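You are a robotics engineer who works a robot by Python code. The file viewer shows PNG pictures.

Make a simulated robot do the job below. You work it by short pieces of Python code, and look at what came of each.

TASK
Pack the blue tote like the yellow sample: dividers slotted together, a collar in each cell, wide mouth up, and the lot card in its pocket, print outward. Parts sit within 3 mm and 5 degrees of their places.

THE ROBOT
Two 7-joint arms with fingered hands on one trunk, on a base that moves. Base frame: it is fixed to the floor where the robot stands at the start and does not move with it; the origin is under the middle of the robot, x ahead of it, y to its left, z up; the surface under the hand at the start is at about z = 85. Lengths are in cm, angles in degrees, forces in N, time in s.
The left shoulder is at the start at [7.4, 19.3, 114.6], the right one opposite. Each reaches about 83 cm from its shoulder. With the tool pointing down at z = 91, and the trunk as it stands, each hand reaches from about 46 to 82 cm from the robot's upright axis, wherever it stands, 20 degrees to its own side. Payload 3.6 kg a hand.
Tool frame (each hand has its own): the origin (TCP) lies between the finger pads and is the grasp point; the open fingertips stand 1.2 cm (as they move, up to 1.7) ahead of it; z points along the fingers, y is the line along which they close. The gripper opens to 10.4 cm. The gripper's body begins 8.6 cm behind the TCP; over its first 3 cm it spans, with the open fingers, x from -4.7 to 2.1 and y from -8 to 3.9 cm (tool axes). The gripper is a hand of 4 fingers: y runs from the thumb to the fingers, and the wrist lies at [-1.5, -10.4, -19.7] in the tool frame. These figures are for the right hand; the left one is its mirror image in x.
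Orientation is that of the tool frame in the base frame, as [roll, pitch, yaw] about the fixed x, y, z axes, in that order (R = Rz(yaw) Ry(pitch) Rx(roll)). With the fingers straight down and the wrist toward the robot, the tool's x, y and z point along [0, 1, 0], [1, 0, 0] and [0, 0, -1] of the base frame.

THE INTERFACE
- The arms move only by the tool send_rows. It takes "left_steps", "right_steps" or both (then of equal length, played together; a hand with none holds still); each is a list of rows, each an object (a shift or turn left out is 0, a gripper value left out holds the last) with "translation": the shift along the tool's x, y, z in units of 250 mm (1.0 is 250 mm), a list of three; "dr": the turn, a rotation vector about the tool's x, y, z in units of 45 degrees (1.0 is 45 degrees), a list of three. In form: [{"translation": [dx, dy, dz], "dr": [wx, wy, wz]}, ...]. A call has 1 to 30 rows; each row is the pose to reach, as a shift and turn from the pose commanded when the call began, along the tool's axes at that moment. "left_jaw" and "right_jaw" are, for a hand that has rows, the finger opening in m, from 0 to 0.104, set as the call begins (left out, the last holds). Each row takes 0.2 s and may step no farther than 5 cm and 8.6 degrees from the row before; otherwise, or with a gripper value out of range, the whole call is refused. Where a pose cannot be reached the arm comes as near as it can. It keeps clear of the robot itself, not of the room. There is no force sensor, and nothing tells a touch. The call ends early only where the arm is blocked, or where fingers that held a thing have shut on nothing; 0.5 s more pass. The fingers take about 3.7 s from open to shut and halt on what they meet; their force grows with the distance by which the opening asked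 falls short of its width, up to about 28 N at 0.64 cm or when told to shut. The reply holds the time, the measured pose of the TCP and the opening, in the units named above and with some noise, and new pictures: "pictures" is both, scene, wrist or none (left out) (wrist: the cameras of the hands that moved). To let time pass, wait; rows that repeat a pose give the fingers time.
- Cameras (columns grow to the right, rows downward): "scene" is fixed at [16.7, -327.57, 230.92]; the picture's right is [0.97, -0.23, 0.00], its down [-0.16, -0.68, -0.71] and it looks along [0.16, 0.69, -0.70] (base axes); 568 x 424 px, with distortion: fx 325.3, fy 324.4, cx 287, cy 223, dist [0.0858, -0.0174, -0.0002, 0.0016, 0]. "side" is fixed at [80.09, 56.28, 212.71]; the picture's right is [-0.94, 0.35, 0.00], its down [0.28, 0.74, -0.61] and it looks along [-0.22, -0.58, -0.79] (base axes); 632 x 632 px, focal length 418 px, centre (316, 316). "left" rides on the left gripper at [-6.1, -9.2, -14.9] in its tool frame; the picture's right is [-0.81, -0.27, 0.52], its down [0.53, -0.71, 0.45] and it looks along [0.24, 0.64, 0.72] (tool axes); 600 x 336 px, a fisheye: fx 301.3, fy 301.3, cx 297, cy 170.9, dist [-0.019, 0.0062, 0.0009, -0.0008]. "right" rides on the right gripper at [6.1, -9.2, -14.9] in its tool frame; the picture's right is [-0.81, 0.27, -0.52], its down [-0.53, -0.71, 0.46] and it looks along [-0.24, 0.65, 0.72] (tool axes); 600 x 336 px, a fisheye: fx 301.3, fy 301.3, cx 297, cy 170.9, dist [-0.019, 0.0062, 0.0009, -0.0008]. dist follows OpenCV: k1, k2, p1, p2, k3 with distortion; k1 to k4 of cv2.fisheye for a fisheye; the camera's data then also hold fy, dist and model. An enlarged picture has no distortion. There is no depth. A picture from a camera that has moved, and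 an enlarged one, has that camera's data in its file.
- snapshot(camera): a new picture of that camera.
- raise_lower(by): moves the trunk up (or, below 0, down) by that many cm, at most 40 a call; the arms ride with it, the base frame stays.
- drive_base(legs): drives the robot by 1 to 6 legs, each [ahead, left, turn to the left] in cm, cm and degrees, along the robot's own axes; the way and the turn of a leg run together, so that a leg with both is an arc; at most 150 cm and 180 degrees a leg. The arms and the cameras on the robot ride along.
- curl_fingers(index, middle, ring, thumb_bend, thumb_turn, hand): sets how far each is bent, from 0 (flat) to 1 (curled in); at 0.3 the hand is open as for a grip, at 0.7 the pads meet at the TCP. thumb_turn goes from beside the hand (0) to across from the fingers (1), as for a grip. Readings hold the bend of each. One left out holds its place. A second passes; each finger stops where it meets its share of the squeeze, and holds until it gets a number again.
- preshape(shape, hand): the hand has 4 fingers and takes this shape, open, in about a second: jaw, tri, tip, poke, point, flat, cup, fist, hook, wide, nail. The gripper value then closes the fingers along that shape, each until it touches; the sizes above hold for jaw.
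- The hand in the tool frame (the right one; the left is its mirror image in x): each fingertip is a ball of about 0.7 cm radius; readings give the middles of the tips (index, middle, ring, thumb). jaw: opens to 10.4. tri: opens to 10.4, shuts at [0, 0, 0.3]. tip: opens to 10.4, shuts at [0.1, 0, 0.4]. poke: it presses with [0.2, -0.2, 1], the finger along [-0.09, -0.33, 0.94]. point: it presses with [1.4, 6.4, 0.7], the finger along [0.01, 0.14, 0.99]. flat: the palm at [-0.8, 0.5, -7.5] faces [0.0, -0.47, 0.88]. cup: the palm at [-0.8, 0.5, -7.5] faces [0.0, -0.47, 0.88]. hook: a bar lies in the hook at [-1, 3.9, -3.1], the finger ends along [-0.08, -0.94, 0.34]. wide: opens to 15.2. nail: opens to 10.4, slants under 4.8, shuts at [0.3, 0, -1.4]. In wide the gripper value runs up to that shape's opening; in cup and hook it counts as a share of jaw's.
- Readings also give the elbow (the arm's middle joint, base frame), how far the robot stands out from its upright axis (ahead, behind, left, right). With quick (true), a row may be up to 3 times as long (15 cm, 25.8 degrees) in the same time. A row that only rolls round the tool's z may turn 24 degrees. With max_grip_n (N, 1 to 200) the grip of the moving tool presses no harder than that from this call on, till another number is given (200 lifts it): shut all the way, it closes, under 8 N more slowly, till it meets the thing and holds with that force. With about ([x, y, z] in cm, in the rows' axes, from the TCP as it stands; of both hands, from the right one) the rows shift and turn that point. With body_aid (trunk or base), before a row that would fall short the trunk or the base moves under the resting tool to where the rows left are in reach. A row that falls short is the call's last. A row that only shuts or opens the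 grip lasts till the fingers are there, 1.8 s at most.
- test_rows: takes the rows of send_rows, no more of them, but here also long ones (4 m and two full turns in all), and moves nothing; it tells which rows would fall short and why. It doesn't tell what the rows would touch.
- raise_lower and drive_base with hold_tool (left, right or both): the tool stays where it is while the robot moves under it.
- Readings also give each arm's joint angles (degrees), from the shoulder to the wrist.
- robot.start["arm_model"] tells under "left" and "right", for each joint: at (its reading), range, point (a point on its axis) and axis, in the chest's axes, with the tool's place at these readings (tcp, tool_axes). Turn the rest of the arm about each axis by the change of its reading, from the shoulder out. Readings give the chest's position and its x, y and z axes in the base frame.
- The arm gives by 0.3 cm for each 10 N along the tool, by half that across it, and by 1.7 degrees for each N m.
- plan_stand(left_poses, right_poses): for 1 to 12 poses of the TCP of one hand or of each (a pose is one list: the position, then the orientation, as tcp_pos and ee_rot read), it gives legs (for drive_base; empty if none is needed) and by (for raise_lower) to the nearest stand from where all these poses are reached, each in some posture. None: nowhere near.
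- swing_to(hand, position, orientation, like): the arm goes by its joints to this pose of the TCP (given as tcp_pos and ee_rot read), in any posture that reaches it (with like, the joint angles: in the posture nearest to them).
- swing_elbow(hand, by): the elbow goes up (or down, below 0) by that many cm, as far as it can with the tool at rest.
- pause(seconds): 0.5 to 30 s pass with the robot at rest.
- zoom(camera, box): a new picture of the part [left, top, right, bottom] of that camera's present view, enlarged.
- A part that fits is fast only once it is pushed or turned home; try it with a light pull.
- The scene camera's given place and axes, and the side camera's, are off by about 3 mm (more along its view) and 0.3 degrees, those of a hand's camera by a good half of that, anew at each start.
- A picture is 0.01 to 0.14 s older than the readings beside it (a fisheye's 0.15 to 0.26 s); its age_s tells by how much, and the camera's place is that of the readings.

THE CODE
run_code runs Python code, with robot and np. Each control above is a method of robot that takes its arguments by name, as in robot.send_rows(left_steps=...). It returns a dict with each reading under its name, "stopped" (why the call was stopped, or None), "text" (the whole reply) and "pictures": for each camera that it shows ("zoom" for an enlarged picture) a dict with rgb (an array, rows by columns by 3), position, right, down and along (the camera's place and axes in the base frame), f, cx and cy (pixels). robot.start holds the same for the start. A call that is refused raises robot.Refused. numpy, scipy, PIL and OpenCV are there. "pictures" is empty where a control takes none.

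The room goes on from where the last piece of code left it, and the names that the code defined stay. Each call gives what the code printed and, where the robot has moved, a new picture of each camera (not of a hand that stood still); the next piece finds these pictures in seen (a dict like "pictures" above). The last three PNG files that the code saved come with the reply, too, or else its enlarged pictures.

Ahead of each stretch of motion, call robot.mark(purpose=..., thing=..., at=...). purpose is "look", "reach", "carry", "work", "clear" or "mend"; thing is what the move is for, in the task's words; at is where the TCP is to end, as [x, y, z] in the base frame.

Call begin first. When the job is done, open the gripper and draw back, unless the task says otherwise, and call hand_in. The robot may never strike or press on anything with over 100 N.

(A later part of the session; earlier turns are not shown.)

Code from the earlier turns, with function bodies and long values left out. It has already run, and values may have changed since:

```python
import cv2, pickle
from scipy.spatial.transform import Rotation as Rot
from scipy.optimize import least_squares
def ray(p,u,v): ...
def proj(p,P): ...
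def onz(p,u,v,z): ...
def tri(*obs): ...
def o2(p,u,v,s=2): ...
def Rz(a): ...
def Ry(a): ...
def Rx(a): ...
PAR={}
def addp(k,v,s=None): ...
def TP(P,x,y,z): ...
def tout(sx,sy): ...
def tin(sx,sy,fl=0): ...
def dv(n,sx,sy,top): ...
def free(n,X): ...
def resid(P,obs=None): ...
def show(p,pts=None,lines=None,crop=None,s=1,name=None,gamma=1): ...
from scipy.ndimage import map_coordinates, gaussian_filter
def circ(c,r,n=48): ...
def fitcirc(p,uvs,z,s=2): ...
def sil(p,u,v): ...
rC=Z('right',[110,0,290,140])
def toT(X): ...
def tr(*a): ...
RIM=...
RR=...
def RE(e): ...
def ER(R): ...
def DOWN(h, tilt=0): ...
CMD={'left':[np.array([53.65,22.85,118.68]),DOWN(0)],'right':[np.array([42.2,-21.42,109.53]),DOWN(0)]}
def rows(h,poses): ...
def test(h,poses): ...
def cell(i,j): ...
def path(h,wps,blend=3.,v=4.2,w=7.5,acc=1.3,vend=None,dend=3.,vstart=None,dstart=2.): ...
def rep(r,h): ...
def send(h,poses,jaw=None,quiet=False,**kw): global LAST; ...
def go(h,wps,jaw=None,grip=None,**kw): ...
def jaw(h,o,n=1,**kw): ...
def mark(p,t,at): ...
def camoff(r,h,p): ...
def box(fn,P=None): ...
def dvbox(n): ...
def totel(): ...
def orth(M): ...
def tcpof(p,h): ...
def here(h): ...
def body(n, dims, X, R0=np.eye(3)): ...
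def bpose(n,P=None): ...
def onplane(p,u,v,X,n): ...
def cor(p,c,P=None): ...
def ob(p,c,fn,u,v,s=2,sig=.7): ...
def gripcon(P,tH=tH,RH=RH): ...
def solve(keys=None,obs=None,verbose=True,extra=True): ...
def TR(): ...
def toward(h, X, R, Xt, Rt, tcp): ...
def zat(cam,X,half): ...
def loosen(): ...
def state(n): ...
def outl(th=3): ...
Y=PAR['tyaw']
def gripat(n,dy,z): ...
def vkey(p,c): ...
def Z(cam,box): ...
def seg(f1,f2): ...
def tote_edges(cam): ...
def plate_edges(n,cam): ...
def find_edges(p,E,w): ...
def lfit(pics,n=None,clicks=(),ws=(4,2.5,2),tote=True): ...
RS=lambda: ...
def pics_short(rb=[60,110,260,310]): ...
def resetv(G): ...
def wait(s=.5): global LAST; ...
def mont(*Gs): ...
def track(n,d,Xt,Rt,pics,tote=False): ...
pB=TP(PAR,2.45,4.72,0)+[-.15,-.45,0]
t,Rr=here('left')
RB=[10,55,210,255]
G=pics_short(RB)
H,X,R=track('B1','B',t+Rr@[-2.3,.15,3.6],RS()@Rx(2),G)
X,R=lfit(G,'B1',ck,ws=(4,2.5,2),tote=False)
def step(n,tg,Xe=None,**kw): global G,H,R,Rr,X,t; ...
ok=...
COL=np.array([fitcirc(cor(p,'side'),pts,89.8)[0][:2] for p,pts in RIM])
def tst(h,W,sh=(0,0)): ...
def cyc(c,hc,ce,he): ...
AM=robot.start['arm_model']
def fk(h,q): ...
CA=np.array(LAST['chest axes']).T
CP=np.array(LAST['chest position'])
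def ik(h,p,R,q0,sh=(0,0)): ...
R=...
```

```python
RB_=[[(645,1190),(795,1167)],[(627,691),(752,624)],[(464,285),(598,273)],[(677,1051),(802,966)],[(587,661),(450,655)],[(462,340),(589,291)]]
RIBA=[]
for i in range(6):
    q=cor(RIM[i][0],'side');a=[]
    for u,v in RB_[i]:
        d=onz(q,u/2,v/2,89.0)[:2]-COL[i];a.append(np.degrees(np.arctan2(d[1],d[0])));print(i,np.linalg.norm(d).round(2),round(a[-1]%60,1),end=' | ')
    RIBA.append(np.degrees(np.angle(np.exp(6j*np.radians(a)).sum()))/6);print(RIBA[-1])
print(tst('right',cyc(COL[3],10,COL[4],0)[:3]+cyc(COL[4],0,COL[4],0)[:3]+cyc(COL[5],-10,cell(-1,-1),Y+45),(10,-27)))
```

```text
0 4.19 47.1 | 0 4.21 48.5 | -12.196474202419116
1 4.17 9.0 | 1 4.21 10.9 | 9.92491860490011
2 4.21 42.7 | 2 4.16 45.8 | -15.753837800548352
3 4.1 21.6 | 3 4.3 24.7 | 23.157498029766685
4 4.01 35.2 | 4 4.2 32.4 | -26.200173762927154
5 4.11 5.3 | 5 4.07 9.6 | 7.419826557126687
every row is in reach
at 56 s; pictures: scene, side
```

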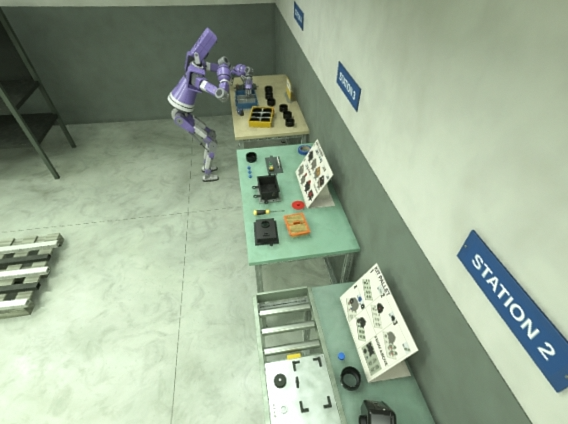

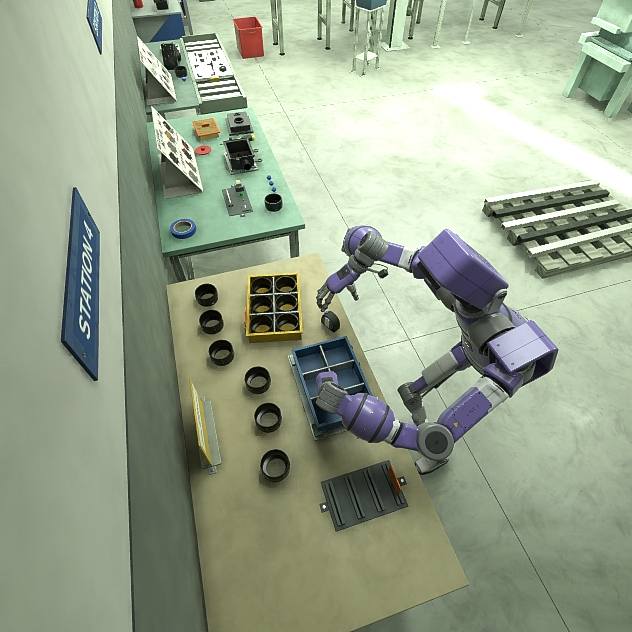

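```python
HD=[3,-35,-1,8,19,-7.6]
mark('clear','second short divider',CMD['left'][0]+[0,0,5])
jaw('left',1.6,quiet=True)
mark('reach','collar',[*COL[2],89.3])
p0=CMD['left'][0]
go('left',[([p0[0]+.4,p0[1],96.5],CMD['left'][1]),([COL[2,0]-10,COL[2,1]+27,96.5],DOWN(HD[2]))],jaw=10.4,blend=3)
LAST=robot.preshape(shape='tip',hand='left');rep(LAST,'left');print(LAST['left_bend'])
tb,Rb=here('left');tbr,Rbr=here('right');b0=LAST['robot x, y, heading']
LAST=robot.drive_base(legs=[[10,-27,0]]);print(LAST['text'])
ta,Ra=here('left');tar,Rar=here('right')
```

```text
left t 60.8 stop None tcp [63.39, 10.81, 96.83] [-179.6, 0.1, 89.1] cmd [63.33 10.54 96.5 ] [180.   0.  89.] open 9.61 
  tips [[-0.57, 5.6, 0.35], [1.08, 5.89, 0.4], [2.77, 6.06, -0.03], [-0.01, -5.9, 0.07]] q [107.9, 32.9, -69.5, 91.3, 50.7, -81.8, 53.0] chest [5.64, -0.09, 115.94]
{"left joints allow a turn about the tool's z of": [100.0, -100.0]}
left t 61.9 stop None tcp [63.37, 10.78, 96.83] [-179.6, 0.0, 89.0] cmd [63.33 10.54 96.5 ] [180.   0.  89.] open 9.3 
  tips [[-0.05, 5.44, 0.35], [0.89, -0.41, -4.21], [2.49, -0.71, -5.17], [-0.01, -5.9, 0.07]] q [107.9, 32.9, -69.5, 91.3, 50.7, -81.8, 52.9] chest [5.64, -0.1, 115.94]
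[0.33, 0.9, 0.93, 0.35, 0.98]
by camera [63.42 10.75 96.89] [-179.67   -0.05   89.04] cmd [63.33 10.54 96.5 ] [180.   0.  89.]
by camera [ 42.27 -21.41 109.54] [179.92   0.01  89.95] cmd [ 42.2  -21.42 109.53] [180.   0.  90.]
time: 65.6
left_tcp_pos: [73.32, -16.25, 96.73]
left_ee_rot: [-179.6, 0.0, 89.1]
left_opening: 9.3
left_shape: tip
left_bend: [0.33, 0.93, 0.95, 0.35, 0.98]
left_fingertips: [[-0.05, 5.44, 0.35], [0.94, -0.43, -4.71], [2.56, -0.71, -5.53], [-0.01, -5.9, 0.07]]
left_joint angles: [107.9, 32.9, -69.5, 91.3, 50.8, -81.8, 52.9]
left_elbow: [44.62, 7.02, 110.0]
right_tcp_pos: [52.12, -48.45, 109.63]
right_ee_rot: [-180.0, 0.0, 90.0]
right_opening: 10.37
right_shape: jaw
right_bend: [0.3, 0.3, 0.3, 0.3, 0.97]
right_fingertips: [[0.65, 5.79, 0.27], [-1.16, 5.84, 0.39], [-2.76, 5.87, -0.02], [-0.01, -5.94, 0.19]]
right_joint angles: [99.4, 55.9, -29.8, 134.6, -106.0, 114.7, -120.8]
right_elbow: [35.79, -71.17, 110.85]
trunk travel left (down, up): [-38.1, 15.5]
robot x, y, heading: [10.09, -27.35, 0.2]
stands out: [69.6, 26.4, 41.4, 51.8]
chest position: [15.66, -27.02, 115.65]
chest axes: [[0.8688, 0.0005, -0.4952], [-0.0009, 1.0, -0.0004], [0.4952, 0.0008, 0.8688]]
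by camera [ 73.42 -16.38  96.86] [-179.78    0.01   89.  ] cmd [63.33 10.54 96.5 ] [180.   0.  89.]
by camera [ 52.11 -48.5  109.62] [-179.97    0.12   90.02] cmd [ 42.2  -21.42 109.53] [180.   0.  90.]
at 66 s; pictures: scene, right, left, side
```

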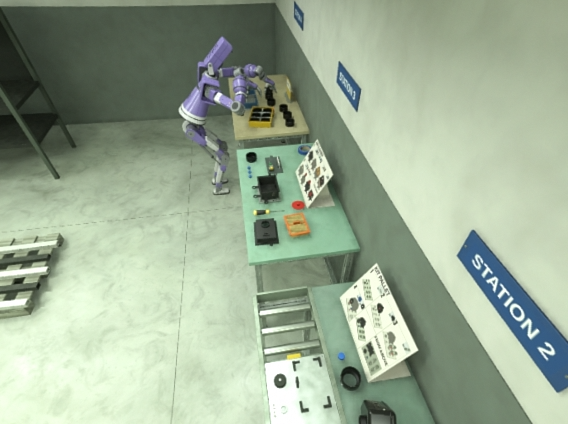

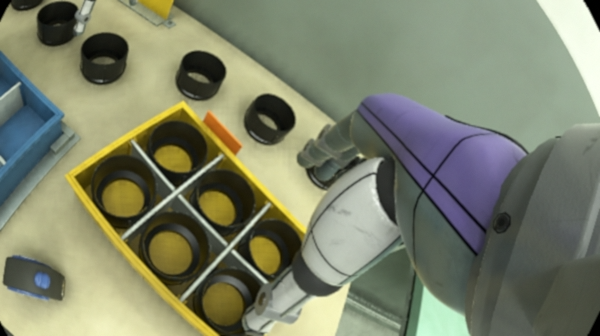

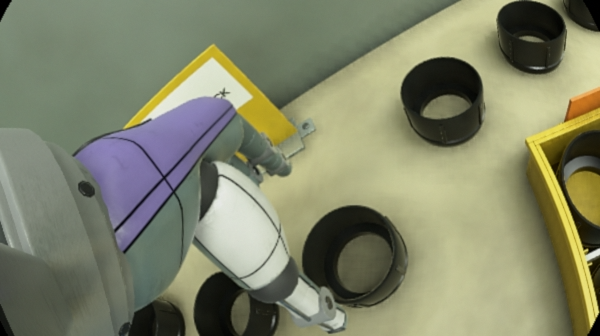

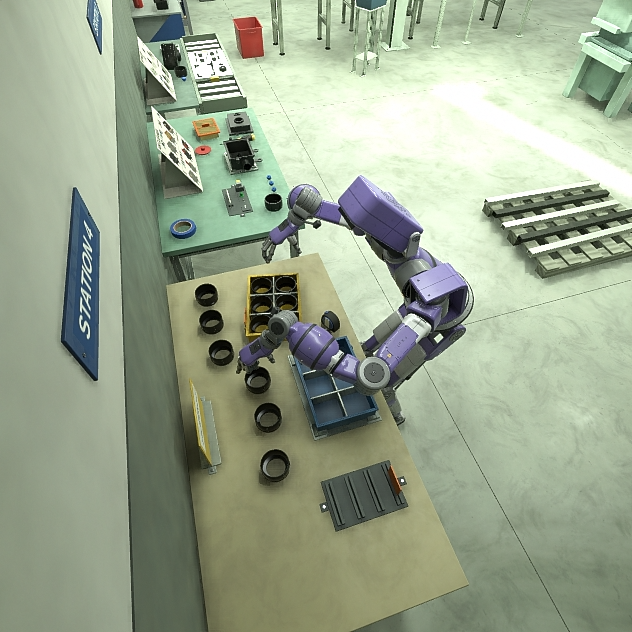

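```python
for h in CMD: CMD[h][0]=CMD[h][0]+[9.95,-27.08,0]
def collar_lines(c,R=np.eye(3)):
    return [np.array(c)+circ([0,0,z],r,36)@R.T for r,z in((4.17,0),(3.92,0),(2.88,-4.72),(4.27,-3.9))]
k1_=Z('left',[270,170,436,336]);show(cor(k1_,'left'),pts=np.concatenate(collar_lines([*COL[2],89.8])),s=2,gamma=.6)
k2_=Z('right',[60,0,320,200]);show(cor(k2_,'right'),pts=np.concatenate([collar_lines([*c,89.8])[0] for c in COL[2:]]),s=2,gamma=.6)
p=zat('scene',ta,14);show(p,s=1.5)
```

```text
at 70 s; pictures: v90.png, v91.png, v92.png
```

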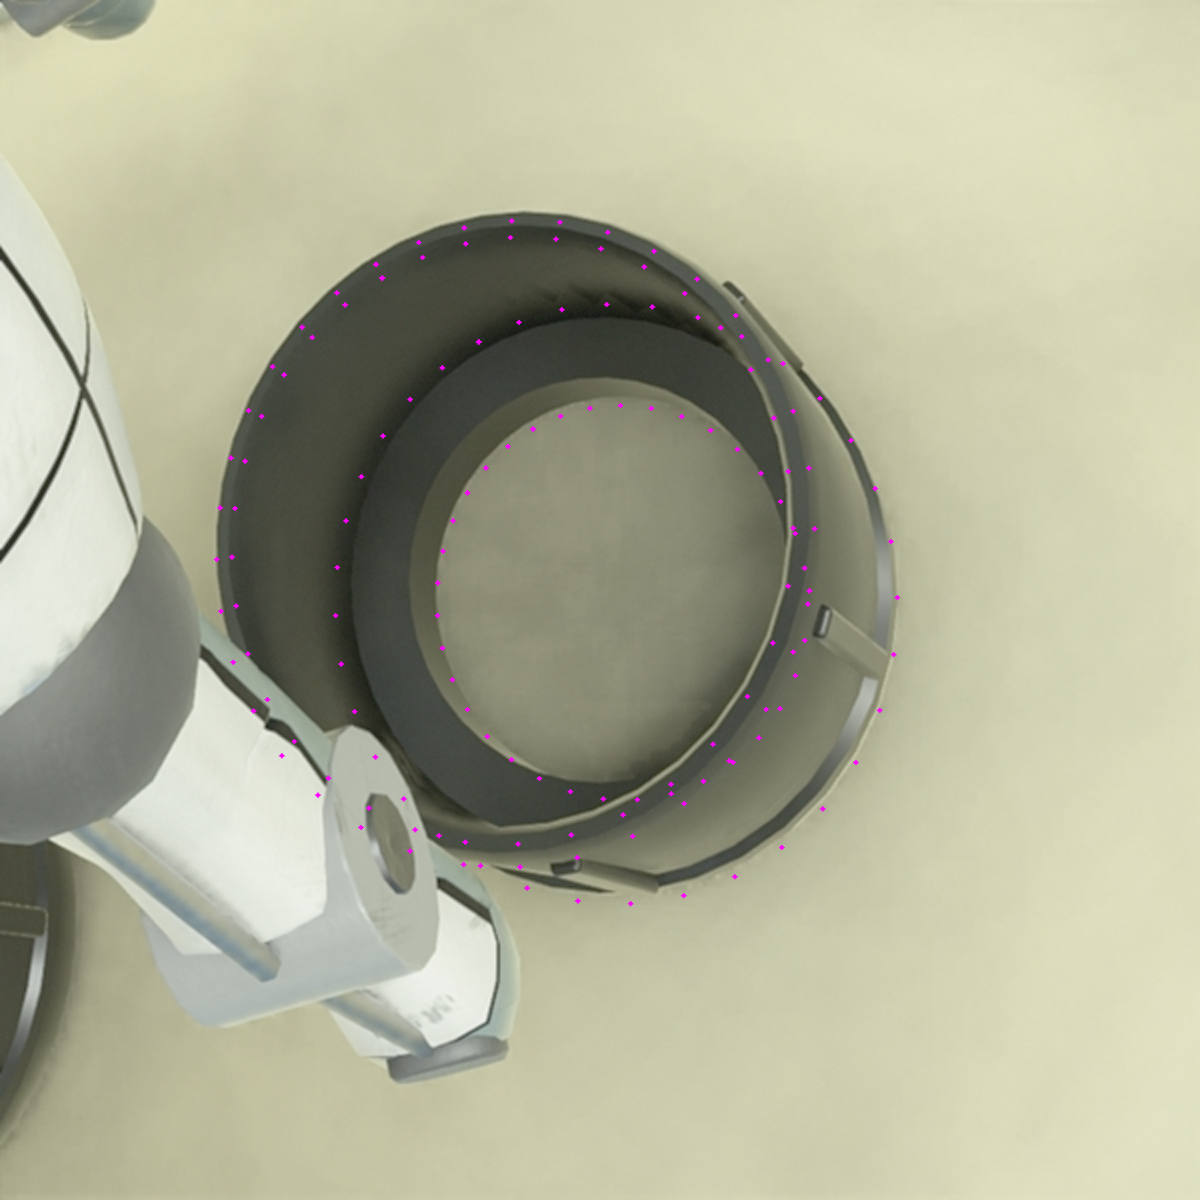

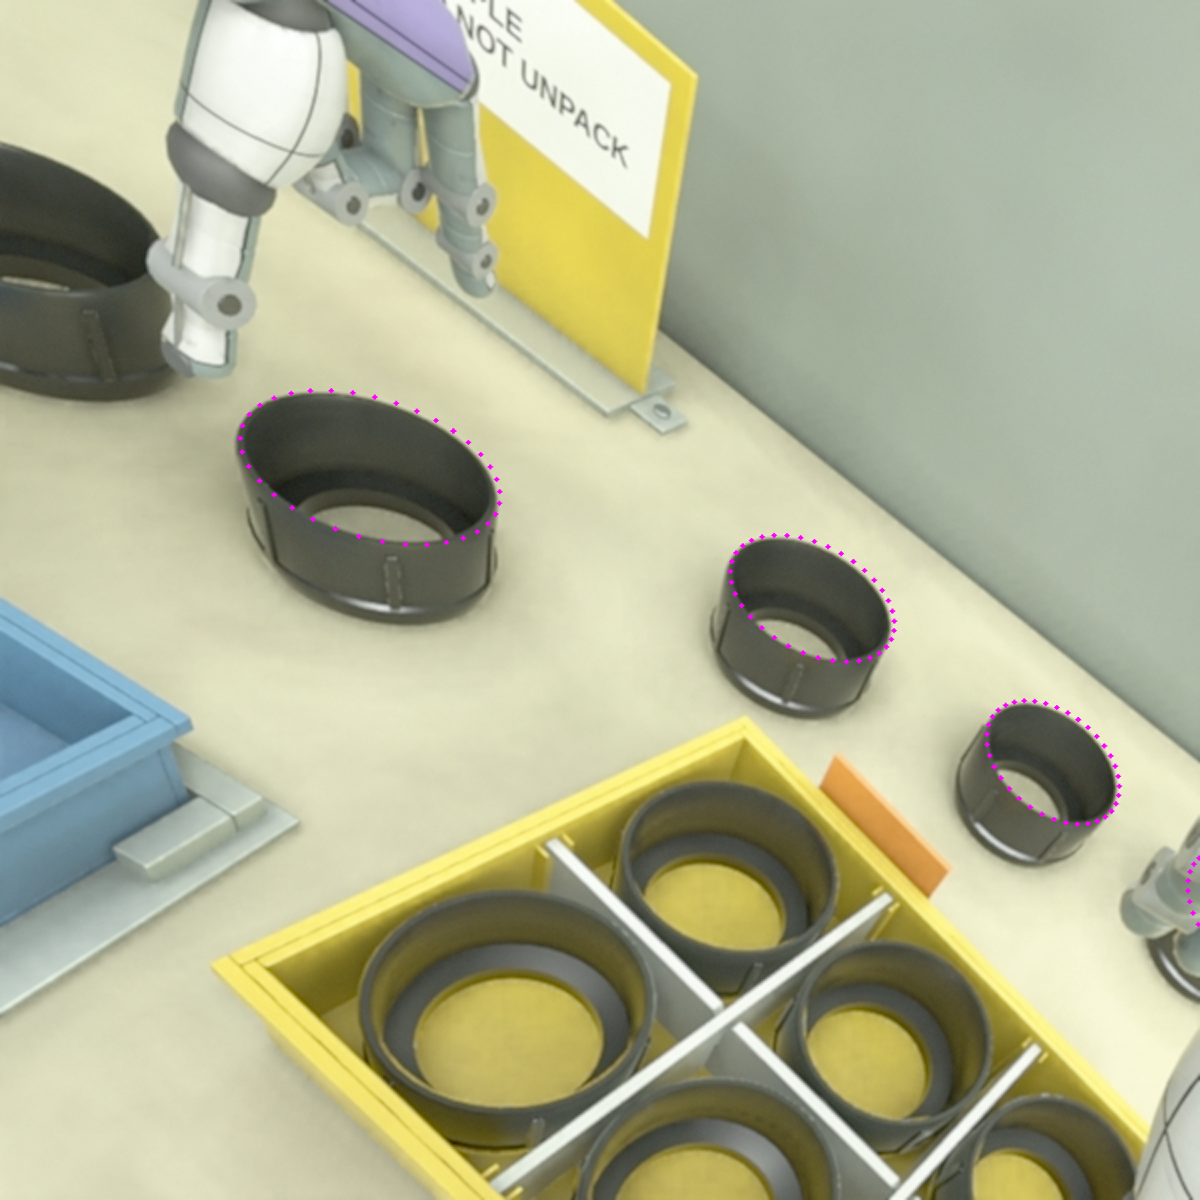

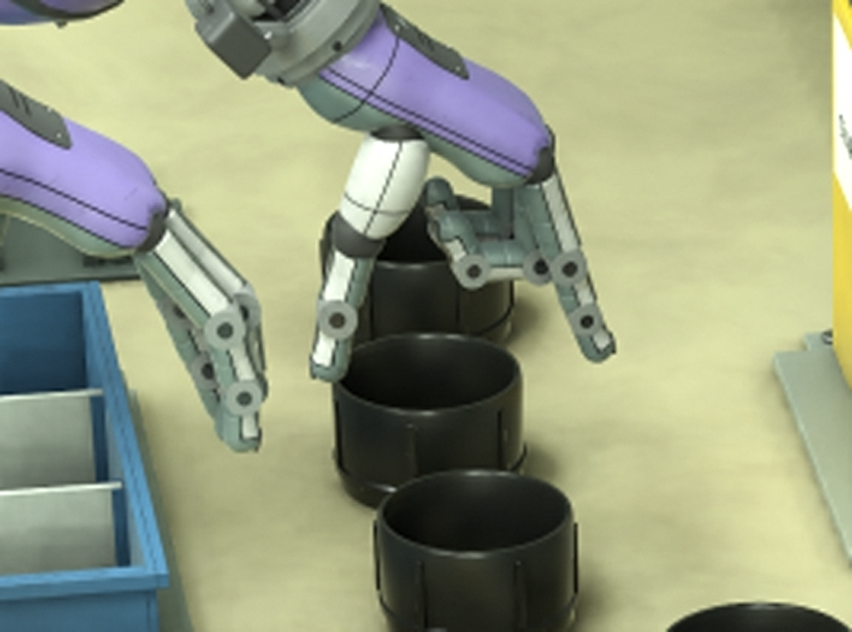

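```python
CIR=[(4.17,0,'out'),(3.94,0,'in'),(2.88,-4.72,'hole')]
def cfit(pics,c0,R0=np.eye(3),ws=(12,8,5,3),st=3.,sz=.3):
    x=np.zeros(5);c0=np.array(c0,float);A=np.linspace(0,2*np.pi,90,endpoint=False);U=np.stack([np.cos(A),np.sin(A),0*A],1);T=np.stack([-np.sin(A),np.cos(A),0*A],1)
    pose=lambda x:(c0+x[:3],Rot.from_rotvec([x[3],x[4],0],degrees=True).as_matrix()@R0)
    for w in ws:
        c,R=pose(x);M=[]
        for p in pics:
            q=cor(p,p['cam']);g=gaussian_filter(np.log(p['rgb'].astype(float).mean(2)+15),.8);Hh,W=g.shape
            o=R.T@(q['position']-c)
            for r,z,kind in CIR:
                L=U*r+[0,0,z];P=c+L@R.T;uv=proj(q,P);tg=proj(q,P+.01*T@R.T)-uv;tg/=np.linalg.norm(tg,axis=1)[:,None]
                n=np.stack([-tg[:,1],tg[:,0]],1);n*=np.sign(((uv-uv.mean(0))*n).sum(1))[:,None]
                facing=((o-L)*U).sum(1)
                thr=lambda zz:np.linalg.norm((o+(L-o)*((zz-o[2])/(L[:,2]-o[2]))[:,None])[:,:2],axis=1)
                vis={'out':facing<-1,'in':thr(-4.72)<2.6,'hole':(facing<-1)&(thr(0)<3.7)}[kind]
                vis&=(uv[:,0]>w+3)&(uv[:,0]<W-w-3)&(uv[:,1]>w+3)&(uv[:,1]<Hh-w-3)
                off=np.arange(-w-1,w+1.01,.25);S=uv[:,None]+off[None,:,None]*n[:,None]-.5
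                I=map_coordinates(g,[S[...,1],S[...,0]],order=1);d=(I[:,8:]-I[:,:-8])*(1 if kind=='out' else -1);k=d.argmax(1)
                m=vis&(d.max(1)>.15)&(np.abs(off[4:-4][k])<w)
                M.append((q,L[m],uv[m]+off[4:-4][k][m,None]*n[m],n[m]))
        def f(x):
            c,R=pose(x)
            return np.concatenate([((proj(q,c+L@R.T)-e)*n).sum(1)/1. for q,L,e,n in M if len(L)]+[x[:2]/.5,x[2:3]/sz,x[3:]/st])
        r=least_squares(f,x+1e-4,loss='cauchy',f_scale=max(1,w/4));x=r.x
    c,R=pose(x);print('collar',c,'tilt',x[3:],'n',[len(m[1]) for m in M],'med',np.median(np.abs(r.fun)).round(2))
    return c,R
c,_=cfit([k1_],[*COL[2],89.8],st=.01,sz=.02)
t,Rr=here('left');off=t-CMD['left'][0]
g=np.array([c[0]+.12,c[1],89.25])
go('left',[(g-off,DOWN(HD[2]))],vend=1.2,dend=1.5)
here('left')
r=jaw('left',0,max_grip_n=7)
t,Rr=here('left')
k1_=Z('left',[210,110,436,336]);c,R=cfit([k1_],c)
print('in hand',Rr.T@(c-t))
show(cor(k1_,'left'),pts=np.concatenate(collar_lines(c,R)[:3]),s=2,gamma=.6)
show(zat('right',t,50),s=1.5,gamma=.7)
```

```text
collar [ 73.46 -16.5   89.79] tilt [ 0. -0.] n [44, 8, 34] med 0.24
by camera [ 73.42 -16.37  96.86] [-179.78    0.02   89.  ] cmd [ 73.28 -16.54  96.5 ] [180.   0.  89.]
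left t 73.7 stop None tcp [73.45, -16.52, 89.25] [-179.6, 0.0, 89.0] cmd [ 73.45 -16.67  88.89] [180.   0.  89.] open 9.46 
  tips [[-0.09, 5.61, 0.34], [0.94, -0.43, -4.71], [2.56, -0.71, -5.53], [-0.01, -5.9, 0.07]] q [100.0, 32.6, -71.7, 89.7, 43.9, -74.7, 54.7] chest [15.66, -27.15, 115.66]
{"left joints allow a turn about the tool's z of": [100.0, -100.0]}
by camera [ 73.56 -16.56  89.18] [-179.7     0.03   89.04] cmd [ 73.45 -16.67  88.89] [180.   0.  89.]
left t 75.9 stop None tcp [73.4, -16.52, 89.3] [179.9, 0.0, 89.0] cmd [ 73.45 -16.67  88.89] [180.   0.  89.] open 8.91 
  tips [[-0.03, 4.75, 0.53], [0.94, -0.33, -5.76], [2.55, -0.56, -6.48], [-0.04, -4.96, 0.27]] q [99.9, 32.7, -71.6, 90.2, 43.5, -74.7, 55.0] chest [15.63, -27.16, 115.66]
{"left joints allow a turn about the tool's z of": [100.0, -100.0]}
by camera [ 73.64 -16.39  89.26] [179.87   0.07  89.12] cmd [ 73.45 -16.67  88.89] [180.   0.  89.]
collar [ 73.4  -16.37  89.8 ] tilt [-0.07 -0.03] n [20, 14, 41] med 0.25
in hand [ 0.02 -0.24 -0.54]
at 76 s; pictures: scene, left, side, v93.png, v94.png
```

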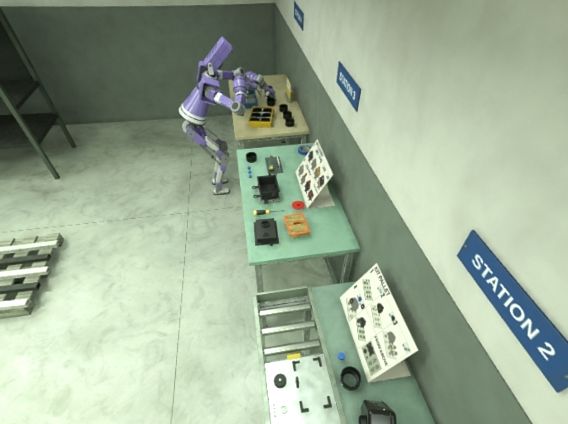

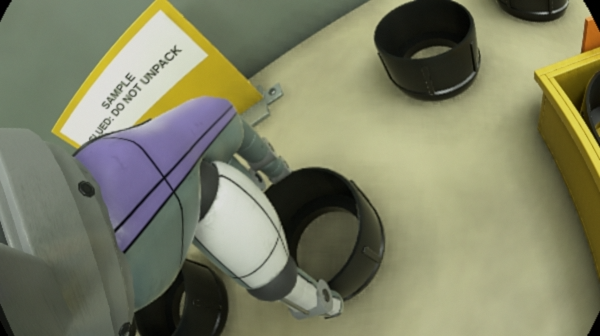

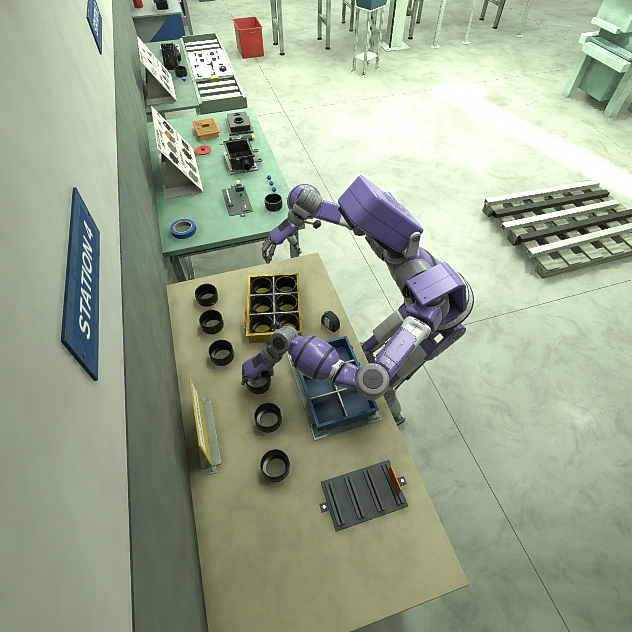

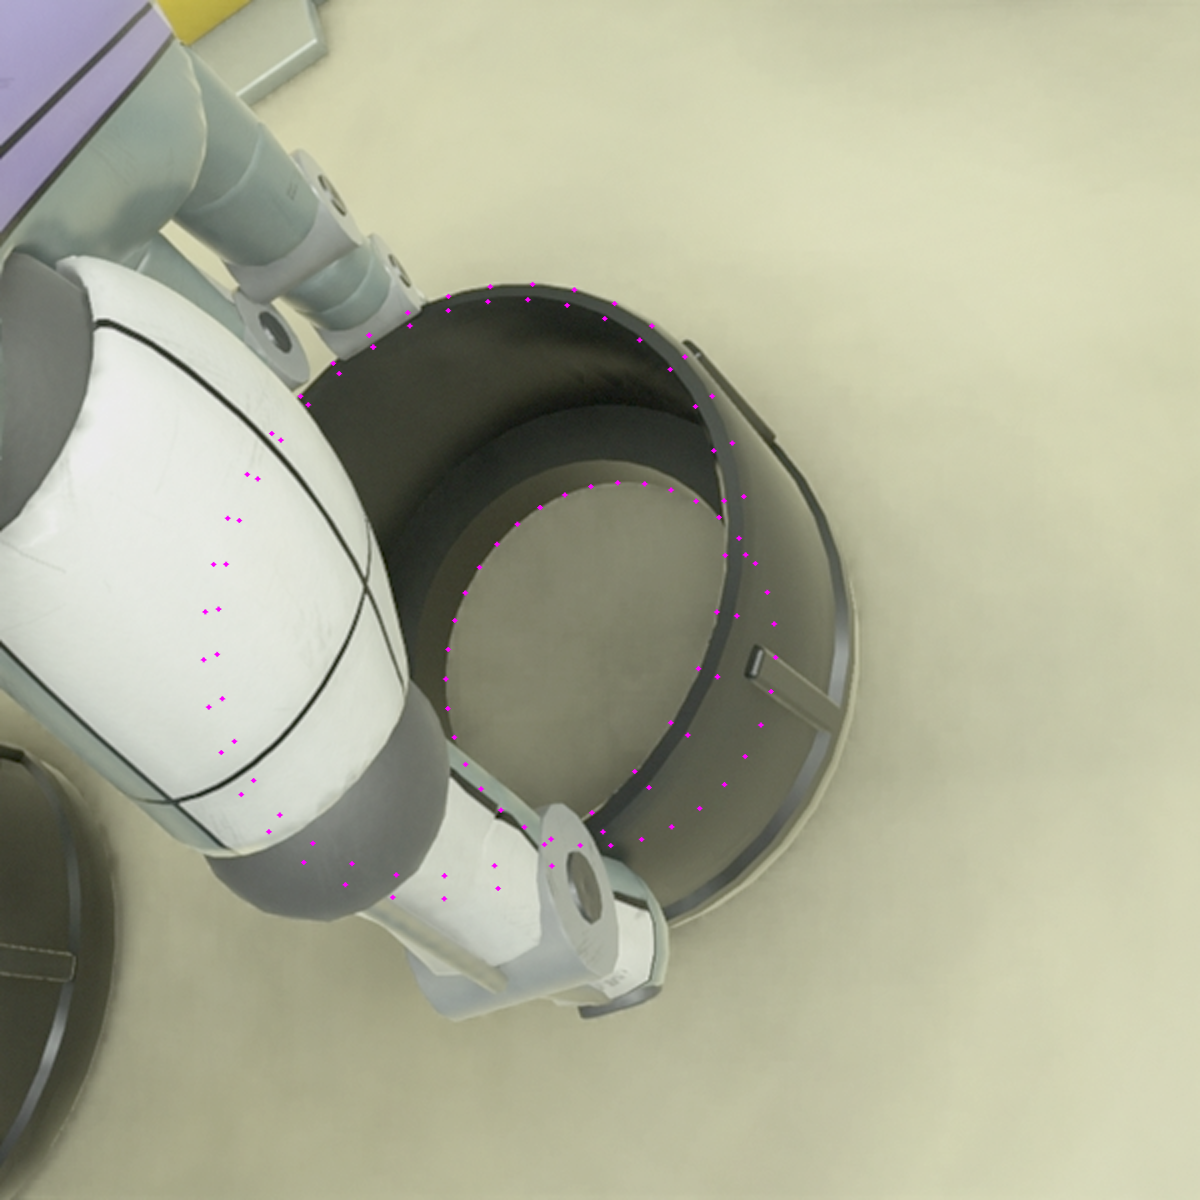

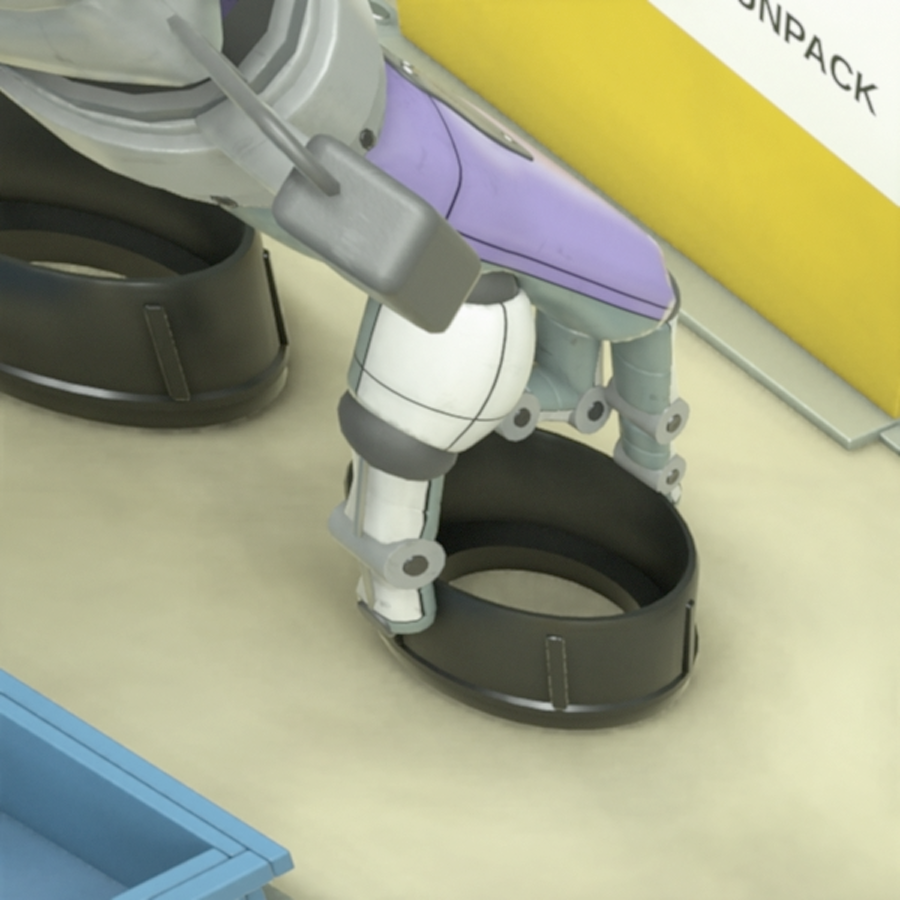

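```python
ce=cell(1,0)
mark('carry','collar',[*ce,90.1])
ih=Rr.T@(c-t)
go('left',[(CMD['left'][0]+[0,0,2.5],CMD['left'][1])],v=1.2,acc=.7)
t,Rr=here('left')
k1_=Z('left',[210,110,436,336]);c,R=cfit([k1_],t+Rr@ih)
print('in hand',Rr.T@(c-t))
show(cor(k1_,'left'),pts=np.concatenate(collar_lines(c,R)[:3]),s=2,gamma=.6)
show(zat('right',t,50),s=1.5,gamma=.7)
```

```text
left t 77.4 stop None tcp [73.35, -16.33, 91.55] [-179.8, 0.0, 89.2] cmd [ 73.45 -16.67  91.39] [180.   0.  89.] open 8.91 
  tips [[-0.03, 4.75, 0.53], [0.92, -0.2, -5.88], [2.49, -0.53, -6.57], [-0.04, -4.96, 0.27]] q [102.7, 33.1, -71.5, 91.0, 46.3, -77.0, 54.6] chest [15.65, -27.15, 115.69]
{"left joints allow a turn about the tool's z of": [100.0, -100.0]}
by camera [ 73.4  -16.43  91.71] [-179.7    -0.01   89.09] cmd [ 73.45 -16.67  91.39] [180.   0.  89.]
collar [ 73.19 -16.4   92.19] tilt [-0.07  1.03] n [21, 14, 43] med 0.25
in hand [ 0.03 -0.21 -0.48]
at 77 s; pictures: scene, left, side, v95.png, v96.png
```

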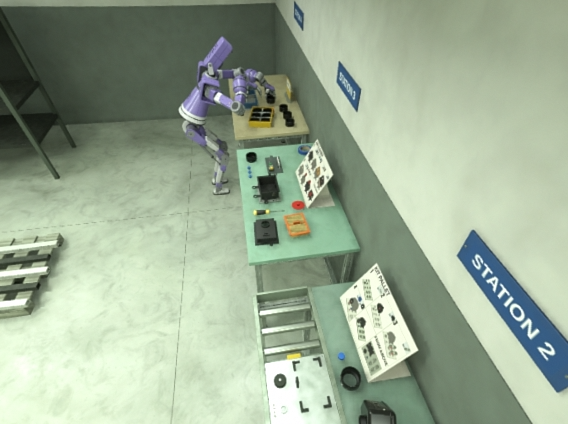

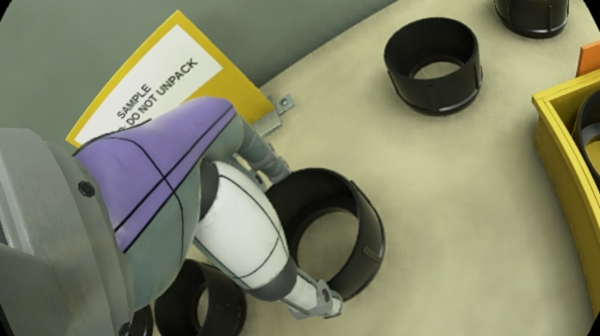

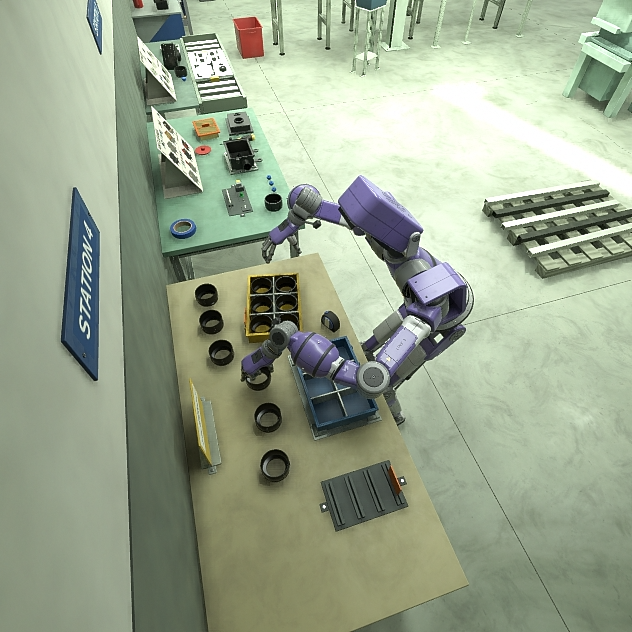

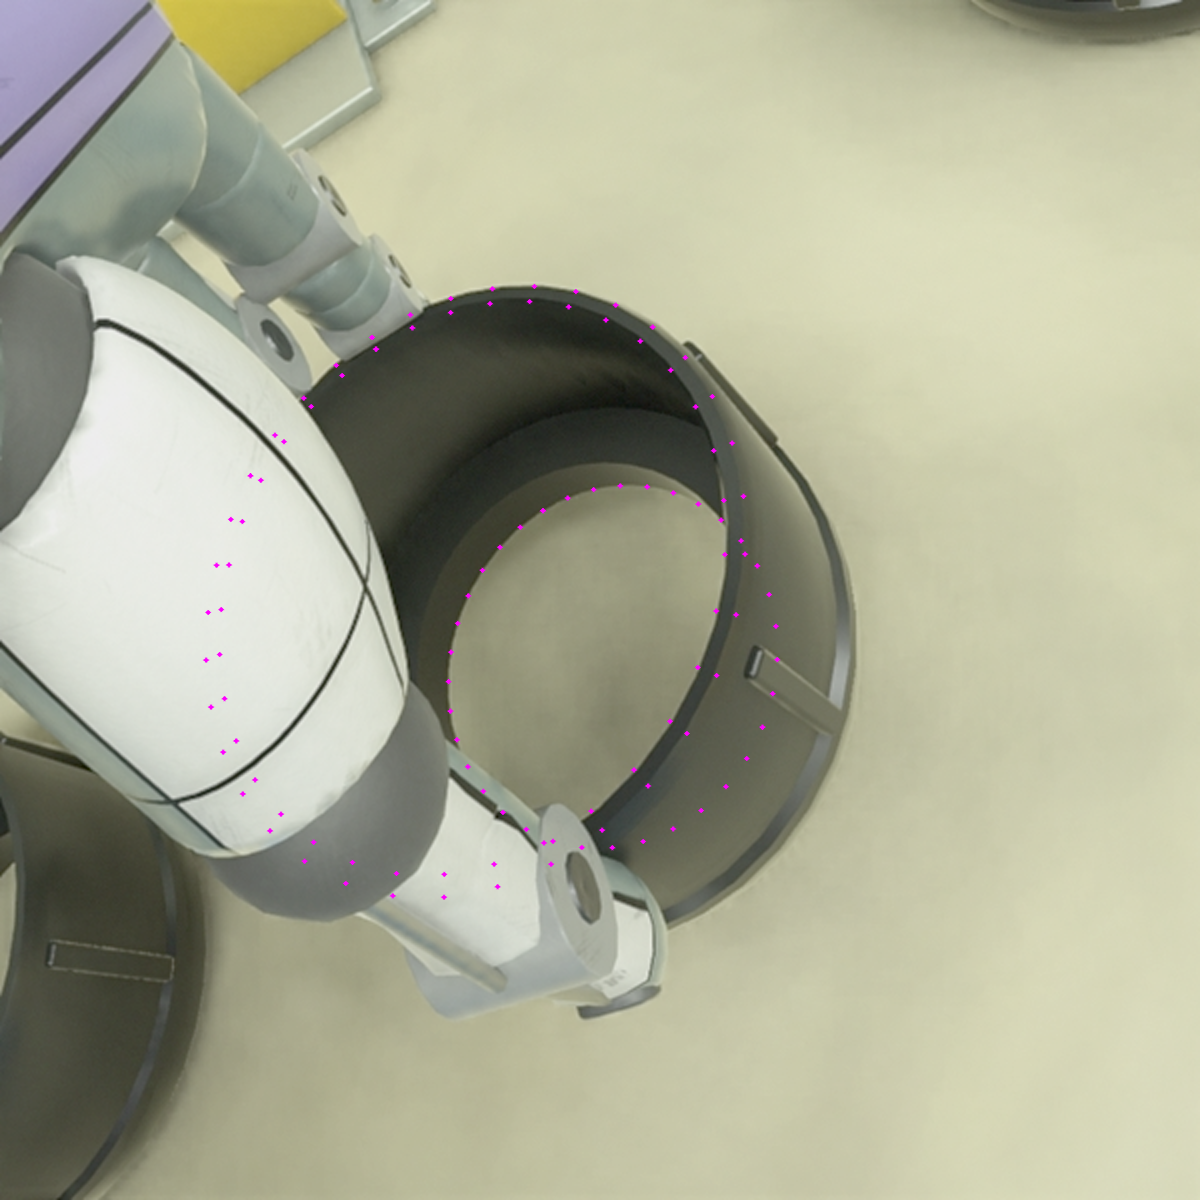

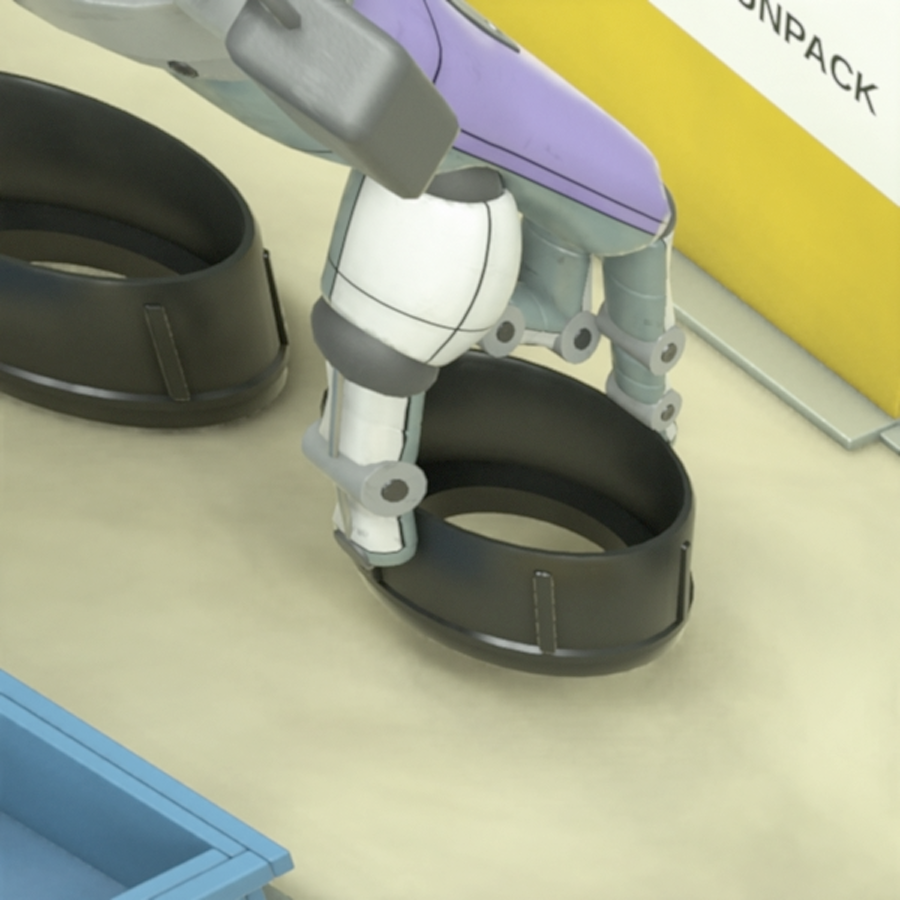

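```python
def hover(h,c,R,t,ce,hd,ztr=98):
    dz=Rz(hd-(ER(CMD[h][1])[2]-90))
    p,Rn=toward(h,c,R,np.array([*ce,PAR['tz']+4.72+.7]),dz,t)
    p0,R0=CMD[h]
    W=[([*p0[:2],ztr],R0),([*p[:2],ztr],Rn),(p,Rn)]
    s=tst(h,W+[(p-[0,0,5.9],Rn)]);assert 'every row' in s,s
    go(h,W,blend=[1.6,1.5],v=3.6,w=6.5,acc=1.0)
def cpics(h):
    b=[[210,110,436,336],[264,0,600,336]] if h=='left' else [[164,110,390,336],[0,0,336,336]]
    return [Z(h,b[0]),Z(h,b[1]),Z('side',[280,330,388,438])]
def cmeas(h,ih,ce,sh=True):
    t,Rr=here(h);G=cpics(h)
    c,R=cfit(G[:1],t+Rr@ih);ih2=Rr.T@(c-t);print('in hand',ih2)
    lfit(G,None,(),ws=(7,4,2.5),tote=True)
    c,R=cfit(G[:2],c,R)
    print('to cell: top',TR().T@(c-[*ce,PAR['tz']]),'bottom',TR().T@(c+R@[0,0,-4.72]-[*ce,PAR['tz']]))
    if sh:
        for p in G: show(cor(p,p['cam']),pts=np.concatenate(collar_lines(c,R)[:3]+totel()),s=1.5,gamma=.7)
    return t,Rr,c,R,ih2,G
ih=Rr.T@(c-t)
hover('left',c,R,t,ce,Y-45)
t,Rr,c,R,ih,G=cmeas('left',ih,ce)
```

```text
left t 81.5 stop None tcp [54.97, -6.9, 96.15] [179.4, 0.1, 41.5] cmd [54.91 -7.12 95.61] [178.97  -0.09  41.32] open 9.15 
  tips [[-0.03, 4.75, 0.53], [0.92, -0.2, -5.88], [2.45, -0.37, -6.62], [-0.04, -4.96, 0.27]] q [93.3, 74.0, -58.3, 124.4, 88.0, -61.5, -0.3] chest [15.65, -27.15, 115.69]
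{"left joints allow a turn about the tool's z of": [180.0, -150.0]}
by camera [55.11 -6.8  96.16] [179.28   0.1   41.55] cmd [54.91 -7.12 95.61] [178.97  -0.09  41.32]
collar [55.27 -6.63 96.09] tilt [-1.84 -0.6 ] n [21, 12, 19] med 0.55
in hand [ 0.23 -0.01  0.07]
rms 1.0316508316362134 max 4.953565046754625 12
rms 0.36968161414398754 max 3.484489569692107 11
rms 0.17422911181212433 max 1.753979060232631 11
19 edges; tote [50.02, -6.4, -3.6]
collar [55.14 -6.65 95.93] tilt [-0.2   0.34] n [19, 12, 18, 23, 13, 19] med 0.5
to cell: top [0.4  0.08 4.94] bottom [ 0.43 -0.09  0.22]
at 82 s; pictures: scene, left, side, v97.png, v98.png, v99.png
```

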